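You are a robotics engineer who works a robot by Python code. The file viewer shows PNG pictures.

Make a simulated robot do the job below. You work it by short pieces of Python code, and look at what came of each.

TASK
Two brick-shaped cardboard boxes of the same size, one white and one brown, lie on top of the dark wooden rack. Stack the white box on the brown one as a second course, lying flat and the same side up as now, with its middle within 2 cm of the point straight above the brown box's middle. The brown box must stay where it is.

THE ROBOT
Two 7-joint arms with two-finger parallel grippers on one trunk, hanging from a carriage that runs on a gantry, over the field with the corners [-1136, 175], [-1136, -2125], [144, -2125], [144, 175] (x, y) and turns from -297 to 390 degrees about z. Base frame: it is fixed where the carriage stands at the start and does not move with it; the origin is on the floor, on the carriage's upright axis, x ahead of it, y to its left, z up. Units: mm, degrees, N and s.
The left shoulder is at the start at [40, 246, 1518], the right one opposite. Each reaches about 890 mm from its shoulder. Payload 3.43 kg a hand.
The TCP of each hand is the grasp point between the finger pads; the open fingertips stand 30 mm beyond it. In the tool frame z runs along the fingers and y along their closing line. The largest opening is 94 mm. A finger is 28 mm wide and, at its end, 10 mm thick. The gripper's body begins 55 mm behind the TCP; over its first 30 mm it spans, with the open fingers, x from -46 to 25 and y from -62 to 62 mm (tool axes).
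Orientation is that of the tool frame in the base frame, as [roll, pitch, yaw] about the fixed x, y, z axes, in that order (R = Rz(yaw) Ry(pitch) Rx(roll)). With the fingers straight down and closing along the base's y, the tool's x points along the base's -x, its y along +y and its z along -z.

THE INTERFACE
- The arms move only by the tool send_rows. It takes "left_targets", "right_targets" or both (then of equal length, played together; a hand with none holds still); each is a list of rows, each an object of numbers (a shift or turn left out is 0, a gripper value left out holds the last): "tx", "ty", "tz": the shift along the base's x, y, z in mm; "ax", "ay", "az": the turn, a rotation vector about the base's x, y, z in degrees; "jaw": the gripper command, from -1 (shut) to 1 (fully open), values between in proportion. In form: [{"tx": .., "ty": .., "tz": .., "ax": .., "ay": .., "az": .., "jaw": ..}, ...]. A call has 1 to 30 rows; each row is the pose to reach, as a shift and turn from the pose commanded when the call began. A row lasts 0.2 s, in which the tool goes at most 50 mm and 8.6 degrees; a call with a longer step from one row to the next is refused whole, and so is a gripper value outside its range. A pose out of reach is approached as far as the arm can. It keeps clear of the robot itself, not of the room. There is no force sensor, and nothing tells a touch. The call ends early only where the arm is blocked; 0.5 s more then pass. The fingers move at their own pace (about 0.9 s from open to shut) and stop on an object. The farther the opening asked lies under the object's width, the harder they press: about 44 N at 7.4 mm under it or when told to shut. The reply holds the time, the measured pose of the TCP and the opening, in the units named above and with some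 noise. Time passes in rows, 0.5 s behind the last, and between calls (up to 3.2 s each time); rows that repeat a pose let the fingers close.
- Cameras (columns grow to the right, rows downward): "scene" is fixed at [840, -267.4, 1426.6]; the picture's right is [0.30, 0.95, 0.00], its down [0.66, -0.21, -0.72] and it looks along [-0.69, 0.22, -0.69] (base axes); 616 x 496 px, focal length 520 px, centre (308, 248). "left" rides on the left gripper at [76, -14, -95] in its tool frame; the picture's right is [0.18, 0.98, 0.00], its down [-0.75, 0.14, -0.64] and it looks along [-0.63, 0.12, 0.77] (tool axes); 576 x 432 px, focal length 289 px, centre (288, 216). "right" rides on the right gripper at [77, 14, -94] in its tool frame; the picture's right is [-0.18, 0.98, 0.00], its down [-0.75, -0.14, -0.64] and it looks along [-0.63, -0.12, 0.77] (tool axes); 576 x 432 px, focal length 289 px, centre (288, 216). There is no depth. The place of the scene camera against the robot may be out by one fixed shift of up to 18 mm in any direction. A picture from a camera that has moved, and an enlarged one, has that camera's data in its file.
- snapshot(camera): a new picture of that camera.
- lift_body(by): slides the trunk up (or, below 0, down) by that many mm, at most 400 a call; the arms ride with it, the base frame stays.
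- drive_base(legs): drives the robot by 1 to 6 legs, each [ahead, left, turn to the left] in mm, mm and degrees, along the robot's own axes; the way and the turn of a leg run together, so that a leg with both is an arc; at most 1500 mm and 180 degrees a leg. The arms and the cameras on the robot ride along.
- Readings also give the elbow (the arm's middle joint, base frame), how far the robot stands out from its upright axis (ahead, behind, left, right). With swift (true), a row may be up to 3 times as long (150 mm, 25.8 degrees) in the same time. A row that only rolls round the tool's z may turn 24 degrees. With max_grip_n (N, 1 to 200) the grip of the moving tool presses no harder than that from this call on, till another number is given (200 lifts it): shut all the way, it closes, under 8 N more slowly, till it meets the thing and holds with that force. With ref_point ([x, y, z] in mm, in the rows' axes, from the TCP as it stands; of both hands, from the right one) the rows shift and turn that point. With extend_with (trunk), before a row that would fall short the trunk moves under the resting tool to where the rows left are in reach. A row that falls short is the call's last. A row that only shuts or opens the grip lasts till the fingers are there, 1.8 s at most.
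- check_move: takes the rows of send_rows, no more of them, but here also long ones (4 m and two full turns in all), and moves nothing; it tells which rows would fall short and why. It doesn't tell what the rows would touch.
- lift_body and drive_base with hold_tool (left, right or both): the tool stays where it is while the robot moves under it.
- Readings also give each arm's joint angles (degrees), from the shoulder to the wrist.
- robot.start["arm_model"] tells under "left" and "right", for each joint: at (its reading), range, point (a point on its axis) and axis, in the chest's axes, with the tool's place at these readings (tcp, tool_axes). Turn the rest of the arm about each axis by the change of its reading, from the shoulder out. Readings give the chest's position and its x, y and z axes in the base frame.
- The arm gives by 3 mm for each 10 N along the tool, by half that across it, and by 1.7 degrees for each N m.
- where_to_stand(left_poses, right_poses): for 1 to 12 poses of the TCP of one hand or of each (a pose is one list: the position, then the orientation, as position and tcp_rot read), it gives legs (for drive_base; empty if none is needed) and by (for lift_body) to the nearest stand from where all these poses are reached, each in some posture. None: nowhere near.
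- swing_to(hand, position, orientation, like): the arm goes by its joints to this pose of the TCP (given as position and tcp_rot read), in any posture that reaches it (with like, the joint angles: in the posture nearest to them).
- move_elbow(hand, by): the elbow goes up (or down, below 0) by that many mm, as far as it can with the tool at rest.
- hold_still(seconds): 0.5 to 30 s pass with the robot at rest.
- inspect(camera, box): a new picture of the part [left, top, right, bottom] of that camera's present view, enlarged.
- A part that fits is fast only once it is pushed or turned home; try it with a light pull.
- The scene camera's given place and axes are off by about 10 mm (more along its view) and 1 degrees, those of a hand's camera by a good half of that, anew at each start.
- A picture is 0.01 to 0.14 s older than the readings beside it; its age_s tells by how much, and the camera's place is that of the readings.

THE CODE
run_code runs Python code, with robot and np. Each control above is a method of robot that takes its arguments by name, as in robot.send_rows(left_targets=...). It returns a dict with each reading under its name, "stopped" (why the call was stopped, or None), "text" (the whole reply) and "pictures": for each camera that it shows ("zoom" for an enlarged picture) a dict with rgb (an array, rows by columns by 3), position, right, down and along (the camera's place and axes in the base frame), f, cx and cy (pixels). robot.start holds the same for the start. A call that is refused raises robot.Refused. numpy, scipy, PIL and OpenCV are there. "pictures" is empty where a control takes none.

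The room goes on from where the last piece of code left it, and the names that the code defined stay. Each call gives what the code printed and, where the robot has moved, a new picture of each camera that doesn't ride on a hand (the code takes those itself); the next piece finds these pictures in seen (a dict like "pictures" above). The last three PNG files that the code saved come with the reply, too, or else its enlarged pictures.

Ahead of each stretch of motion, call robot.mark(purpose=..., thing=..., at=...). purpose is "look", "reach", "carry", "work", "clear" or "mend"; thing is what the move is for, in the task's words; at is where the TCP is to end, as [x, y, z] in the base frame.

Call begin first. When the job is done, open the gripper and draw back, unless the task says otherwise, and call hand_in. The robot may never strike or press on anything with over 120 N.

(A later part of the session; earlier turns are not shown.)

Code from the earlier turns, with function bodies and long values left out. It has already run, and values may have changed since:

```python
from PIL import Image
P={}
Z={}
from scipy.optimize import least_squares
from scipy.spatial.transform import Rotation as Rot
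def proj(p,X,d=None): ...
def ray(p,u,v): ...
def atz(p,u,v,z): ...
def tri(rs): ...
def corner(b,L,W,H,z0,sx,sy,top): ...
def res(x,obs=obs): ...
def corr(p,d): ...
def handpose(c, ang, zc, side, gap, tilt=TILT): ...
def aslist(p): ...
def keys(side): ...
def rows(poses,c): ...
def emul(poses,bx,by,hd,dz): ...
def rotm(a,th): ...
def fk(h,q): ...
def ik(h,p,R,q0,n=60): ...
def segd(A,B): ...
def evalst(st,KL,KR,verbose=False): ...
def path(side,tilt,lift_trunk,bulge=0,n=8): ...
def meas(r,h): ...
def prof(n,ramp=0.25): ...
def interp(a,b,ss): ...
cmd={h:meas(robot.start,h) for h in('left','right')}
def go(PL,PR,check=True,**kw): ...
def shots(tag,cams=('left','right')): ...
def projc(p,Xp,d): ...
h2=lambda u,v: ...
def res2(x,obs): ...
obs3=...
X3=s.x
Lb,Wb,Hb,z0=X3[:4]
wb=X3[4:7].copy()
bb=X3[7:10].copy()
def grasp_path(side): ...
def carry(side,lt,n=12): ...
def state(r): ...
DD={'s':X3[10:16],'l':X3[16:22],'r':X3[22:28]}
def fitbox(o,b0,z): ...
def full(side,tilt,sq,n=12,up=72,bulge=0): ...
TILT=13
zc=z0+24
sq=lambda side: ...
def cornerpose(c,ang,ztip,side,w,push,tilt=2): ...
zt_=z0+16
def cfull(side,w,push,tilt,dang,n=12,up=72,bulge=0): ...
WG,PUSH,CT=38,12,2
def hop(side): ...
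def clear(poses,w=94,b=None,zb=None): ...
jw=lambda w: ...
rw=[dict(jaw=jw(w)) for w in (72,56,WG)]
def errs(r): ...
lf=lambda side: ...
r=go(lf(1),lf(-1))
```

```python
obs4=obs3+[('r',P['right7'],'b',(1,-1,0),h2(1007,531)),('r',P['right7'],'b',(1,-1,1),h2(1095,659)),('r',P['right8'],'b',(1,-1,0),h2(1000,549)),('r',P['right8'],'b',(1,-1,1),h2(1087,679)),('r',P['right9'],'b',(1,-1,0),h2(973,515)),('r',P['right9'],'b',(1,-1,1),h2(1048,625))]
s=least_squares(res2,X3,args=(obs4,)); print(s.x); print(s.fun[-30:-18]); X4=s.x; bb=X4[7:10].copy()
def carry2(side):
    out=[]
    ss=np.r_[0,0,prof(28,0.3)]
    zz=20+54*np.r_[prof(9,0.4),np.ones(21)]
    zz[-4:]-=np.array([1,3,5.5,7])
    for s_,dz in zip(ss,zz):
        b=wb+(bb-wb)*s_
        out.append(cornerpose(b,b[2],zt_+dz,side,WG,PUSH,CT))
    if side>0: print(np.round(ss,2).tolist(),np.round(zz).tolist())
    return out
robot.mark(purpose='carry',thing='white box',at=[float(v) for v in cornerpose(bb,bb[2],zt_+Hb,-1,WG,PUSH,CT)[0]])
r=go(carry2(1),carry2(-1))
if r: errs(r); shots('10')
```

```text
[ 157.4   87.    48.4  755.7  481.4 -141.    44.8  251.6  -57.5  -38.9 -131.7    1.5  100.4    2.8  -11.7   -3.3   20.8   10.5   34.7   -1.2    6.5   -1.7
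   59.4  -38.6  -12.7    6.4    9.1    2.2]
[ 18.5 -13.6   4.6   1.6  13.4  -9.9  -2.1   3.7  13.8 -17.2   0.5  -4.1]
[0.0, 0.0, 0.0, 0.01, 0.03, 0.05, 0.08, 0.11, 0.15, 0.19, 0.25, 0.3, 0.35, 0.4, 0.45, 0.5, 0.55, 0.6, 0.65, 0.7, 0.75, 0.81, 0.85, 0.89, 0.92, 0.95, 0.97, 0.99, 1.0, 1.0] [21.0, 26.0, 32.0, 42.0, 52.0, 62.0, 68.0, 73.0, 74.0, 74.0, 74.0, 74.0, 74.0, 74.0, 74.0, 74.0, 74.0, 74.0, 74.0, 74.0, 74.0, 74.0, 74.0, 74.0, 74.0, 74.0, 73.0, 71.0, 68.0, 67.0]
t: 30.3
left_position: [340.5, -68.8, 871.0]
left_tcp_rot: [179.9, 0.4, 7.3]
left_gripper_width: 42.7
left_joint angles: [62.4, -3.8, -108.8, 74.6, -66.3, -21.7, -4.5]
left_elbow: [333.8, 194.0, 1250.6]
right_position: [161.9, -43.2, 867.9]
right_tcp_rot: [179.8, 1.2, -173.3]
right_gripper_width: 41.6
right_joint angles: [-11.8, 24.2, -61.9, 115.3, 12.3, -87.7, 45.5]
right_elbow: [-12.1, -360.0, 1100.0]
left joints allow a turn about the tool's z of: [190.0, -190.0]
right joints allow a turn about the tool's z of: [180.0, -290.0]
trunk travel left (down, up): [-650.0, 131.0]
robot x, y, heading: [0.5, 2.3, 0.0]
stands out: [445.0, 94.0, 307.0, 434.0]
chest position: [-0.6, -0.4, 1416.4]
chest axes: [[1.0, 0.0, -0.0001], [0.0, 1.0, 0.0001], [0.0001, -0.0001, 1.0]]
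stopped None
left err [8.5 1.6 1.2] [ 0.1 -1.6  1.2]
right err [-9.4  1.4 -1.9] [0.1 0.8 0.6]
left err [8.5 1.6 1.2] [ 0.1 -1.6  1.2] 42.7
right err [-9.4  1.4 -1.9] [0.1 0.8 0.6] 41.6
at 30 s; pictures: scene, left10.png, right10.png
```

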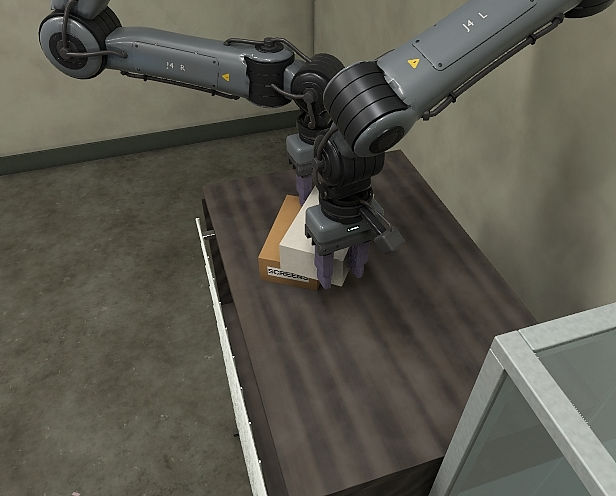

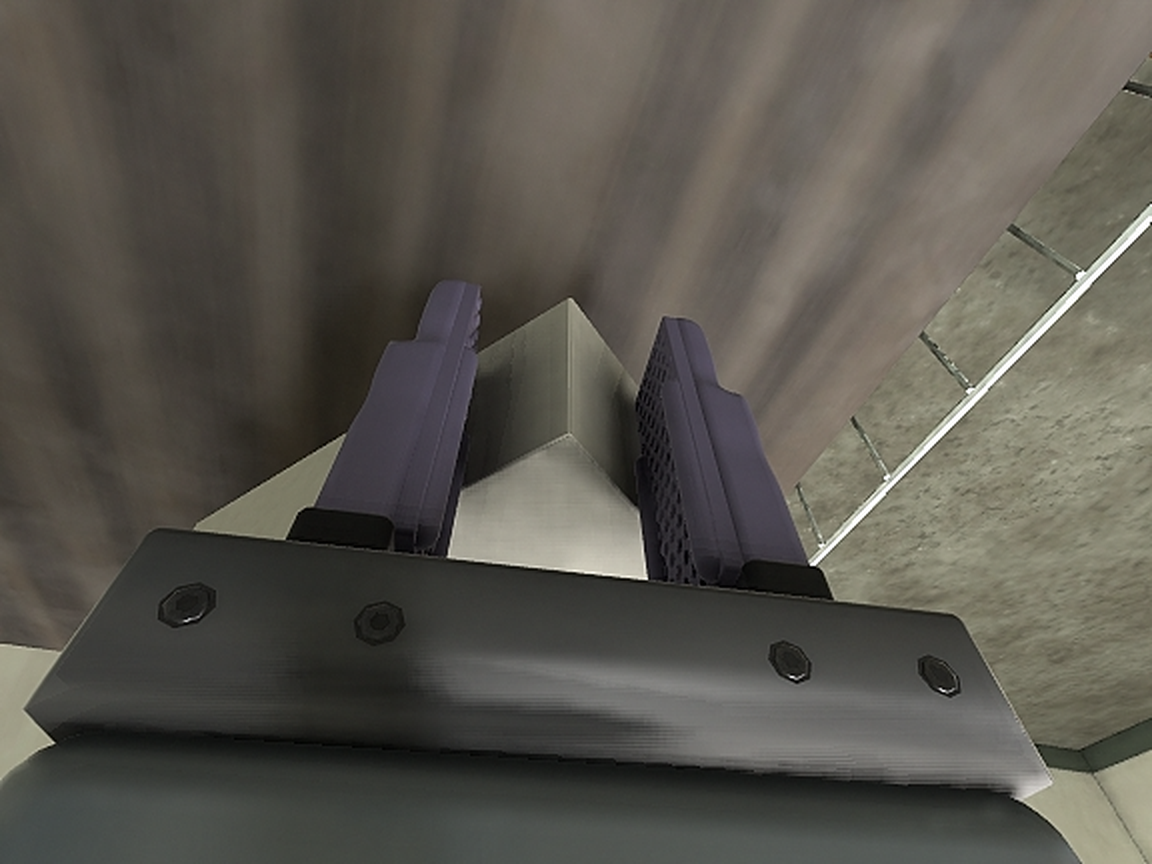

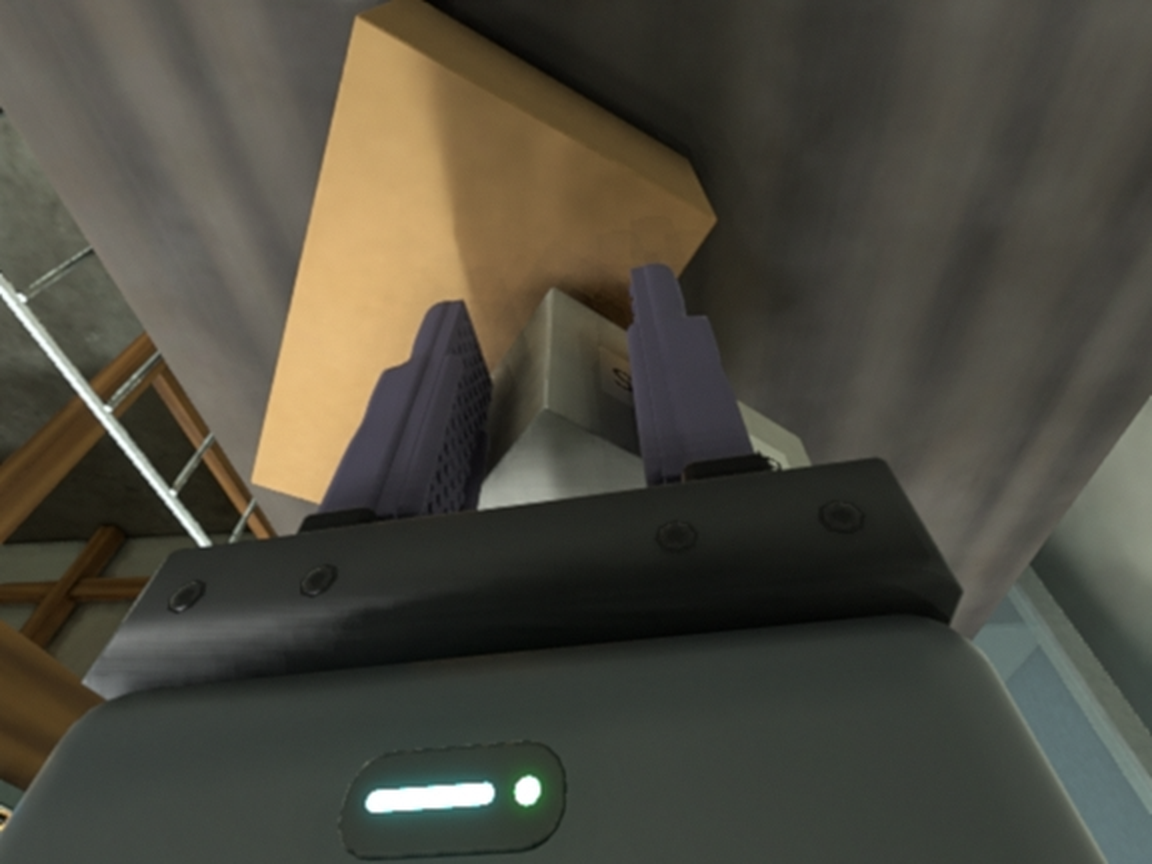

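```python
obs5=obs3+[('r',P['right7'],'b',(1,1,0),h2(1007,531)),('r',P['right7'],'b',(1,1,1),h2(1095,659)),('r',P['right8'],'b',(1,1,0),h2(1000,549)),('r',P['right8'],'b',(1,1,1),h2(1087,679)),('r',P['right9'],'b',(1,1,0),h2(973,515)),('r',P['right9'],'b',(1,1,1),h2(1048,625)),
('r',P['right10'],'b',(-1,-1,1),h2(356,16)),('r',P['right10'],'b',(-1,1,1),h2(717,219)),('r',P['right10'],'b',(-1,1,0),h2(689,157)),('r',P['right10'],'b',(1,-1,1),h2(251,483))]
s=least_squares(res2,X3,args=(obs5,),loss='soft_l1'); print(s.x); print(s.fun[-38:-18]); X5=s.x
DD5={'s':X5[10:16],'l':X5[16:22],'r':X5[22:28]}
z=robot.inspect(camera='scene',box=[230,180,370,300])['pictures']['zoom']; Z['b10']=z; Image.fromarray(z['rgb']).save('zb10.png')
DD=DD5
print('white in hands',fitbox([('l',P['left10'],(1,1,0),h2(570,297)),('l',P['left10'],(1,1,1),h2(569,434)),('r',P['right10'],(-1,-1,0),h2(553,288)),('r',P['right10'],(-1,-1,1),h2(546,409))],np.array([251,-57,-39.]),z0+67))
print('at grasp',fitbox([('l',P['left8'],(1,1,0),h2(572,295)),('l',P['left8'],(1,1,1),h2(570,432)),('r',P['right8'],(-1,-1,0),h2(554,283)),('r',P['right8'],(-1,-1,1),h2(547,404))],wb,z0))
```

```text
[ 168.8   99.1   53.7  760.4  471.6 -128.3   50.   191.4  -84.2  -31.8  -10.3    3.9   16.     0.2   -0.     0.    -0.9   -0.2   -1.7    0.3   -0.5   -0.3
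    6.1    7.7   -8.9    0.1    0.2   -0.1]
[ 0.2 -2.2  0.9 -3.  -0.   0.5  0.6 -0.3 -1.5  0.9 -0.1  2.7 -0.2 -0.6  0.   0.6 -0.7  2.1  0.8 -0.4]
white in hands (array([251.9, -54.6, -36.9, 827.7]), array([-0.3,  1.3,  0.1, -1.1, -0. , -0.8, -0. ,  0.8]))
at grasp (array([ 470.5, -128. ,   50.5,  761.7]), array([-0.7,  0.3,  0.6, -0.4, -0.1, -0.8,  0.1,  0.6]))
at 30 s; pictures: zb10.png
```

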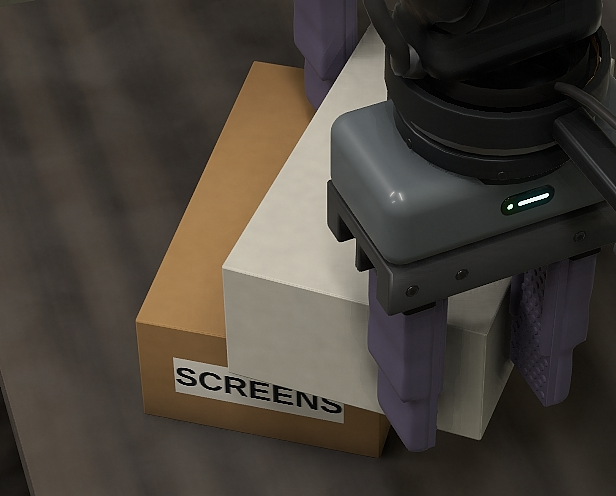

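```python
Lb0,Wb0,Hb0=Lb,Wb,Hb
print('scene view of white',fitbox([('s',Z['b10'],(1,-1,1),(223,267)),('s',Z['b10'],(1,-1,0),(228,373)),('s',Z['b10'],(1,1,0),(481,440)),('s',Z['b10'],(1,1,1),(487,334))],np.array([251,-57,-39.]),z0+67))
b_from=bb.copy(); b_to=np.array([191.5,-86.0,-33.0])
assert np.linalg.norm(b_to[:2]-X3[7:9])<5
def place(side):
    ss=np.r_[prof(9,0.4),np.ones(4)]
    zz=[67,67,67,67,67,66.5,66,64.5,62,59,56,53.5,52]
    return [cornerpose(b_from+(b_to-b_from)*s_,(b_from+(b_to-b_from)*s_)[2],zt_+dz,side,WG,PUSH,CT) for s_,dz in zip(ss,zz)]
robot.mark(purpose='carry',thing='white box',at=[float(v) for v in place(-1)[-1][0]])
r=go(place(1),place(-1))
if r:
    errs(r); shots('11')
    z=robot.inspect(camera='scene',box=[230,160,370,300])['pictures']['zoom']; Z['b11']=z; Image.fromarray(z['rgb']).save('zb11.png')
```

```text
scene view of white (array([254.3, -57.7, -37.5, 831.7]), array([-0.6,  0.9, -0.2, -1.4, -0.2, -1. ,  1. ,  1.4]))
t: 33.1
left_position: [280.9, -90.4, 858.3]
left_tcp_rot: [179.9, 0.9, 12.8]
left_gripper_width: 42.4
left_joint angles: [57.7, -6.8, -110.2, 76.9, -66.8, -26.7, 6.4]
left_elbow: [317.4, 177.6, 1230.2]
right_position: [102.1, -79.9, 857.4]
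right_tcp_rot: [179.9, 0.9, -167.6]
right_gripper_width: 41.5
right_joint angles: [-12.9, 34.8, -70.0, 119.1, 12.7, -81.5, 48.8]
right_elbow: [-17.6, -414.9, 1125.2]
left joints allow a turn about the tool's z of: [200.0, -330.0]
right joints allow a turn about the tool's z of: [220.0, -360.0]
trunk travel left (down, up): [-650.0, 131.0]
robot x, y, heading: [0.5, 2.3, 0.0]
stands out: [394.0, 94.0, 310.0, 490.0]
chest position: [-0.4, -0.1, 1416.8]
chest axes: [[1.0, 0.0, 0.0005], [0.0, 1.0, -0.0002], [-0.0005, 0.0002, 1.0]]
stopped None
left err [8.2 0.3 3.5] [ 0.1 -1.1  0.8]
right err [-8.2  1.4  2.6] [-0.1  1.1  0.4]
left err [8.2 0.3 3.5] [ 0.1 -1.1  0.8] 42.4
right err [-8.2  1.4  2.6] [-0.1  1.1  0.4] 41.5
at 33 s; pictures: scene, left11.png, right11.png, zb11.png
```

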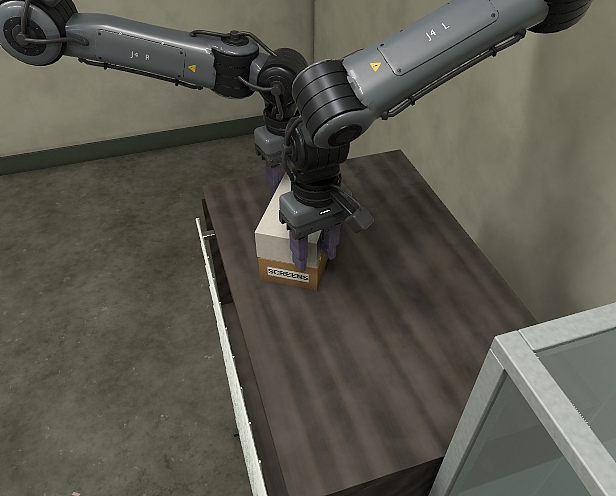

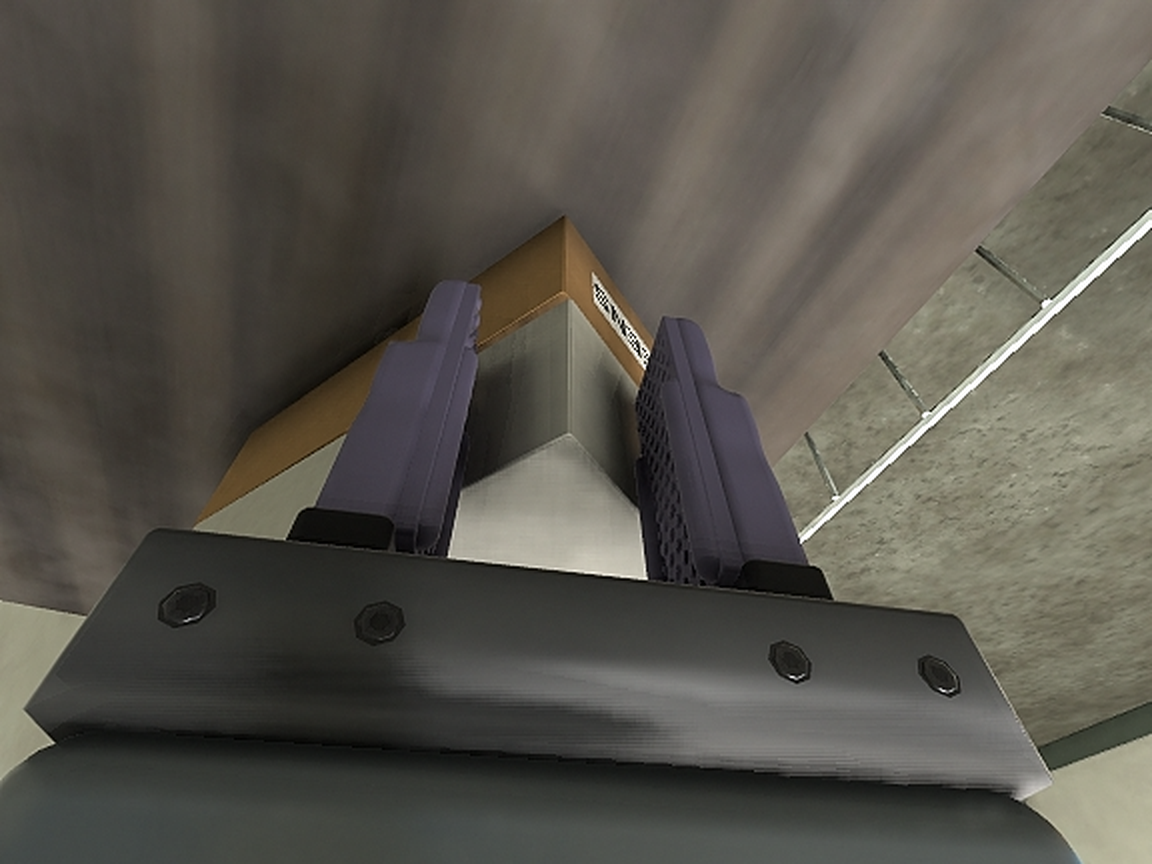

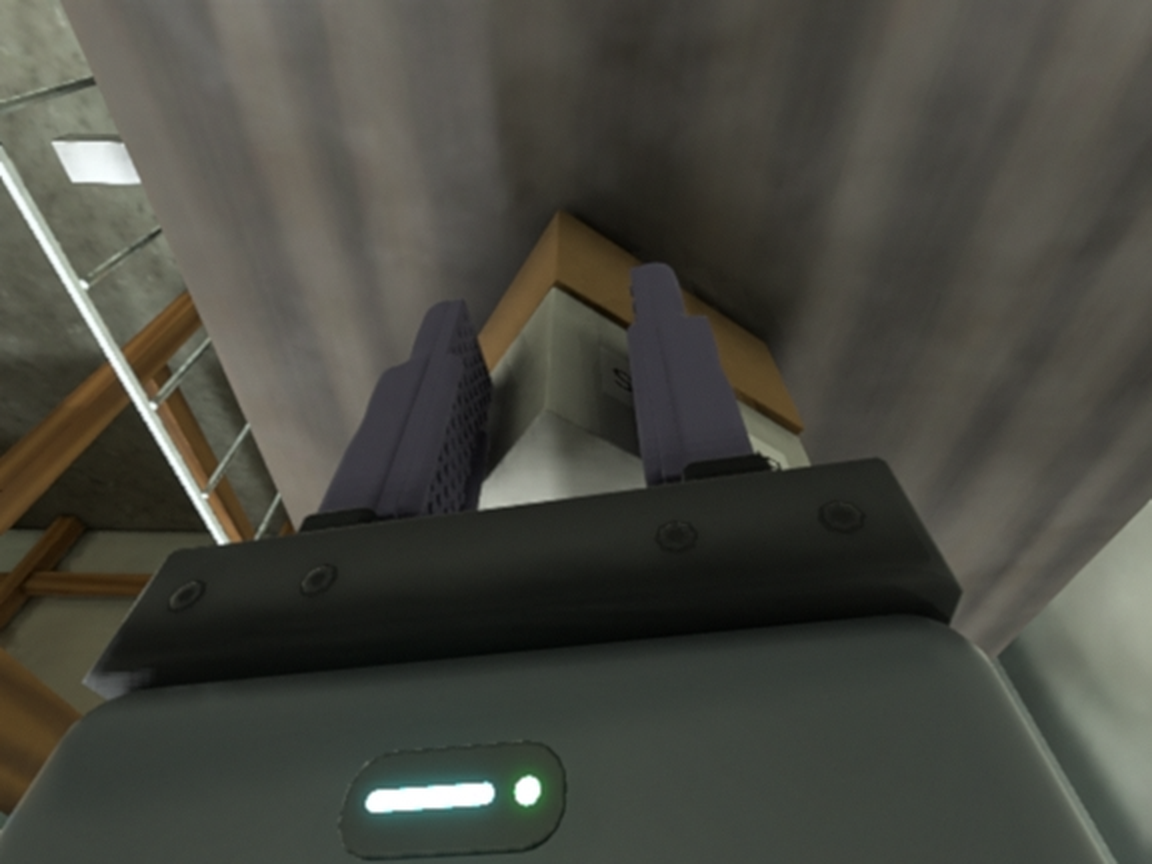

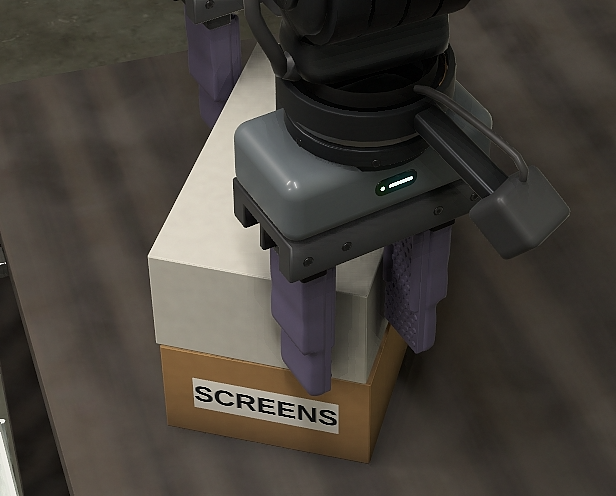

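```python
def away(side):
    out=[cornerpose(b_to,b_to[2],zt_+53.5,side,WG,p,CT) for p in (7,3,2,2,2)]
    zz=[6,20,42,68,94,116,131,138]; yy=[0,0,0,6,20,38,53,60]
    for dz,dy in zip(zz,yy):
        p,R=cornerpose(b_to,b_to[2],zt_+53.5+dz,side,WG,2,CT); out.append((p+np.array([0.5*dy,side*dy,0]),R))
    return out
AL,AR=away(1),away(-1)
rl,rr=rows(AL,cmd['left']),rows(AR,cmd['right'])
for q in (rl,rr):
    q[0]['jaw']=jw(50)
    for k in q[1:]: k['jaw']=1.0
c=robot.check_move(left_targets=rl,right_targets=rr); print(c['text'])
if 'every row' in c['text']:
    robot.mark(purpose='clear',thing='white box',at=[float(v) for v in AR[-1][0]])
    r=robot.send_rows(left_targets=rl,right_targets=rr); print(r['text'],r['stopped'])
    cmd['left'],cmd['right']=AL[-1],AR[-1]; errs(r); shots('12')
    z=robot.inspect(camera='scene',box=[230,160,370,300])['pictures']['zoom']; Z['b12']=z; Image.fromarray(z['rgb']).save('zb12.png')
```

```text
every row is in reach
t: 37.2
left_position: [311.7, -29.3, 992.2]
left_tcp_rot: [-179.9, 1.8, 12.2]
left_gripper_width: 93.9
left_joint angles: [81.8, 3.0, -111.2, 104.1, -70.2, -11.3, 22.6]
left_elbow: [376.2, 237.4, 1356.0]
right_position: [132.8, -139.9, 992.3]
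right_tcp_rot: [179.8, 2.0, -168.0]
right_gripper_width: 94.1
right_joint angles: [43.3, 36.6, -133.1, 143.8, 83.8, -100.0, 28.3]
right_elbow: [218.7, -433.1, 1195.3]
left joints allow a turn about the tool's z of: [210.0, -150.0]
right joints allow a turn about the tool's z of: [0.0, 0.0]
trunk travel left (down, up): [-650.0, 131.0]
robot x, y, heading: [0.4, 2.3, 0.0]
stands out: [442.0, 94.0, 315.0, 510.0]
chest position: [-0.9, 0.1, 1416.8]
chest axes: [[1.0, 0.0, 0.0], [0.0, 1.0, 0.0001], [0.0, -0.0001, 1.0]] None
left err [-1.   1.8 -2.1] [ 0.1 -0.2  0.2] 93.9
right err [ 2.5  1.  -2. ] [0.2 0.  0. ] 94.1
at 37 s; pictures: scene, left12.png, right12.png, zb12.png
```

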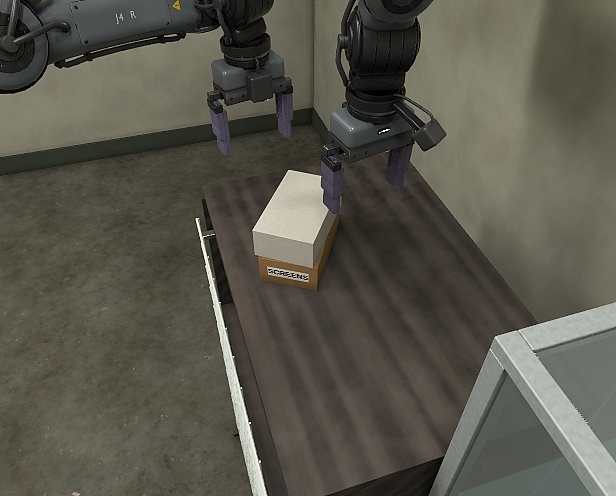

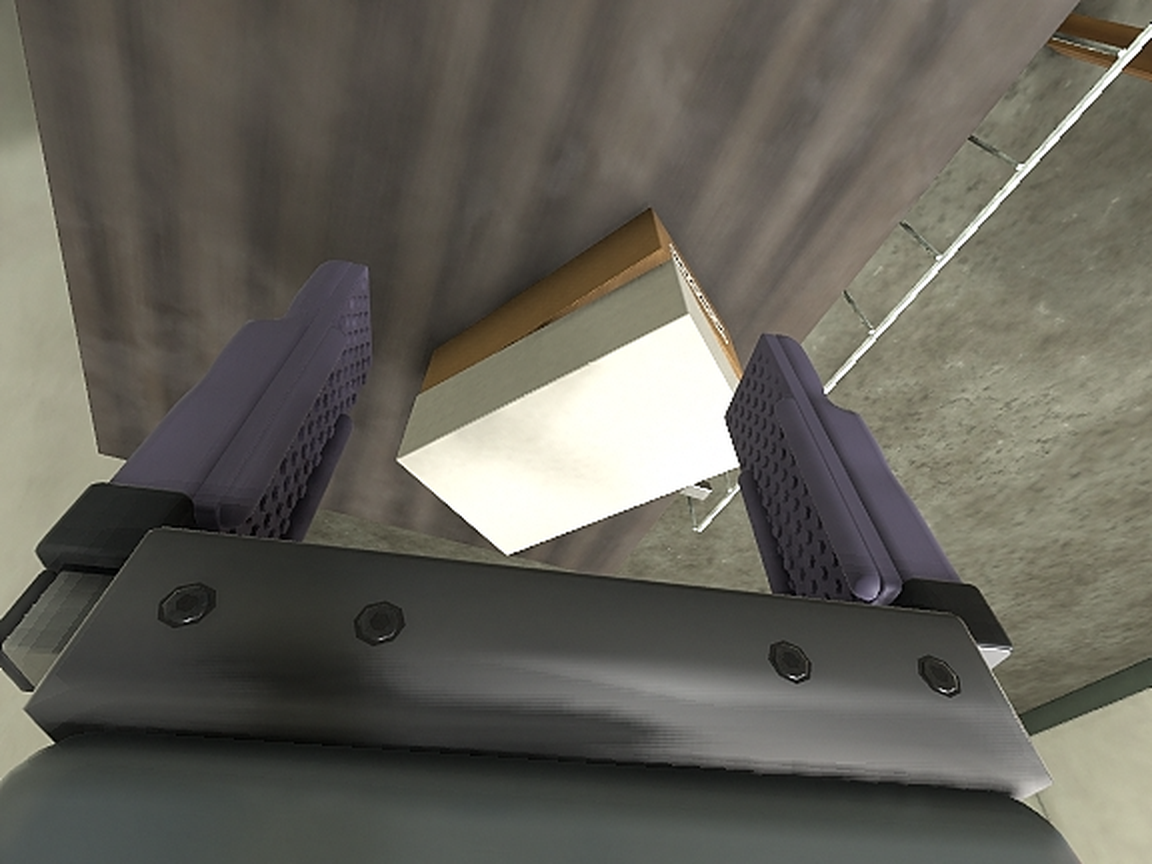

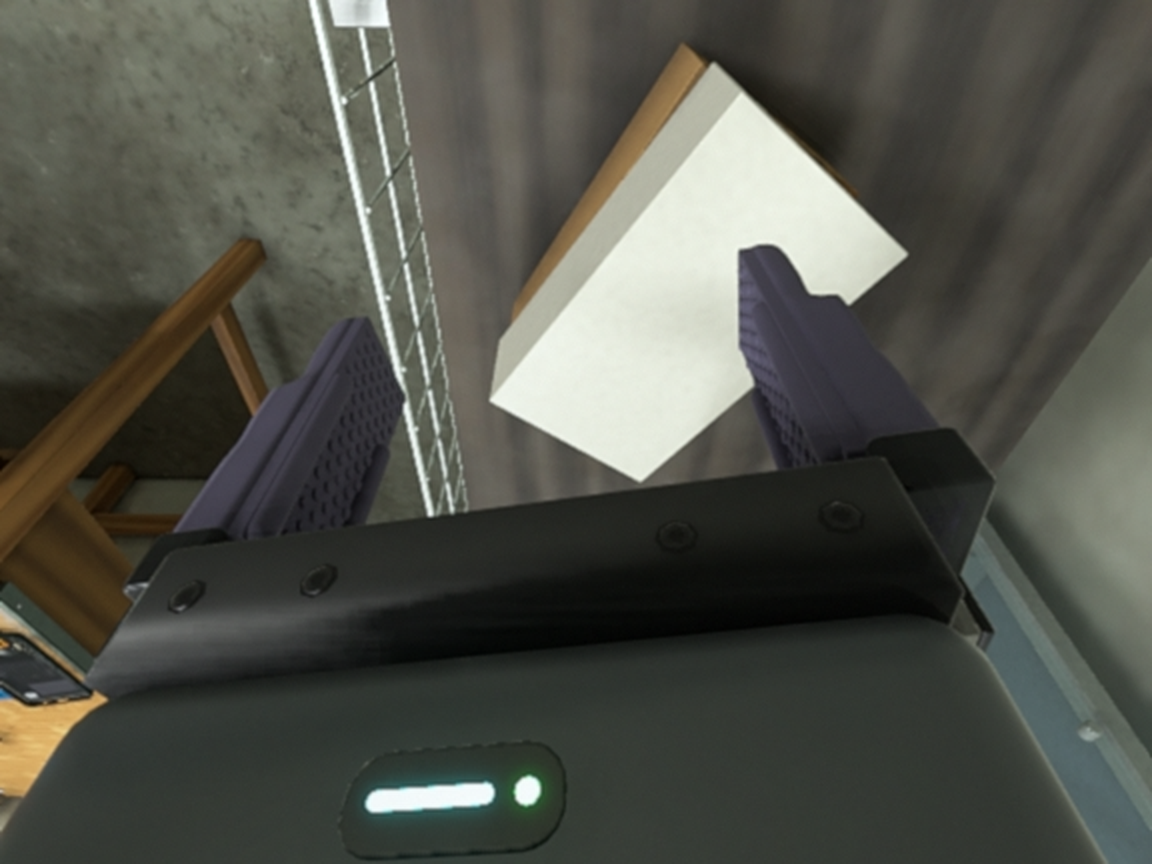

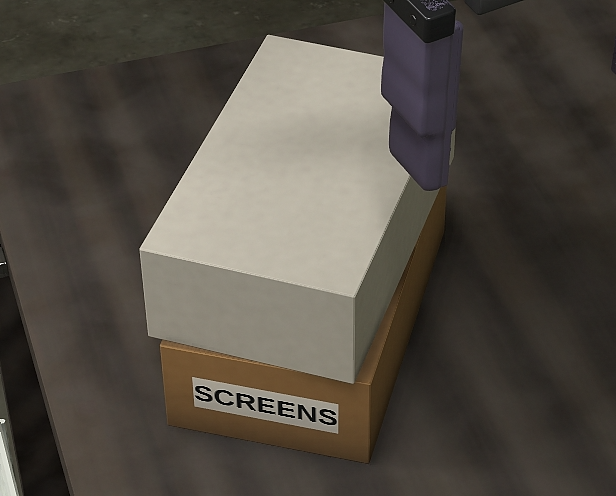

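```python
Lb,Wb,Hb,z0=X5[:4]
print('white scene',fitbox([('s',Z['b12'],(1,-1,1),(139,249)),('s',Z['b12'],(1,-1,0),(147,336)),('s',Z['b12'],(1,1,1),(355,297)),('s',Z['b12'],(1,1,0),(354,383)),('s',Z['b12'],(-1,-1,1),(268,35))],b_to,z0+Hb))
print('white hands',fitbox([('l',P['left12'],(1,1,1),h2(689,314)),('l',P['left12'],(-1,1,1),h2(397,460)),('l',P['left12'],(-1,-1,1),h2(507,555)),('r',P['right12'],(-1,-1,1),h2(743,92)),('r',P['right12'],(-1,1,1),h2(908,255)),('r',P['right12'],(1,1,1),h2(640,482)),('r',P['right12'],(1,-1,1),h2(490,401))],b_to,z0+Hb))
print('brown now',fitbox([('s',Z['b12'],(1,-1,1),(160,346)),('s',Z['b12'],(1,-1,0),(167,425)),('s',Z['b12'],(1,1,0),(369,463)),('s',Z['b12'],(1,1,1),(371,385)),('l',P['left12'],(1,1,0),h2(651,208)),('l',P['left12'],(-1,1,0),h2(433,350)),('r',P['right12'],(-1,-1,0),h2(683,43))],b_to,z0),'at start',X5[7:10])
print('brown corner px, start vs now',[( (np.array(a)-[Z['b']['cx'],Z['b']['cy']])/Z['b']['f']*520, (np.array(b)-[Z['b12']['cx'],Z['b12']['cy']])/Z['b12']['f']*520) for a,b in(((144,413),(167,425)),((380,458),(369,463)))])
```

```text
white scene (array([190.4, -85.7, -35.5, 815.3]), array([ 0.4,  0. ,  1. , -0.3, -0.5,  0.1, -0.4,  0.9, -0.5, -0.8]))
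white hands (array([191. , -84. , -35.4, 814.9]), array([ 1. , -0.6,  0.2,  0.1,  0.4,  0.3,  0.4, -0.1,  0.4, -0.4,  0.3, -0.3, -0. ,  0.2]))
brown now (array([191.9, -83.9, -32.2, 760.3]), array([ 0.7, -0.6,  1. , -0.5,  0.1,  1.1, -0.3,  0. ,  1.8,  0.2,  1.4,  0.8, -0.4, -1. ])) at start [191.4 -84.2 -31.8]
brown corner px, start vs now [(array([-47.7,  31.9]), array([-47.8,  31.9])), (array([ 9.4, 42.8]), array([ 9.2, 42.7]))]
at 37 s; pictures: none, as the robot has not moved
```

Request:
hand_in()

```text
Handed in.
```

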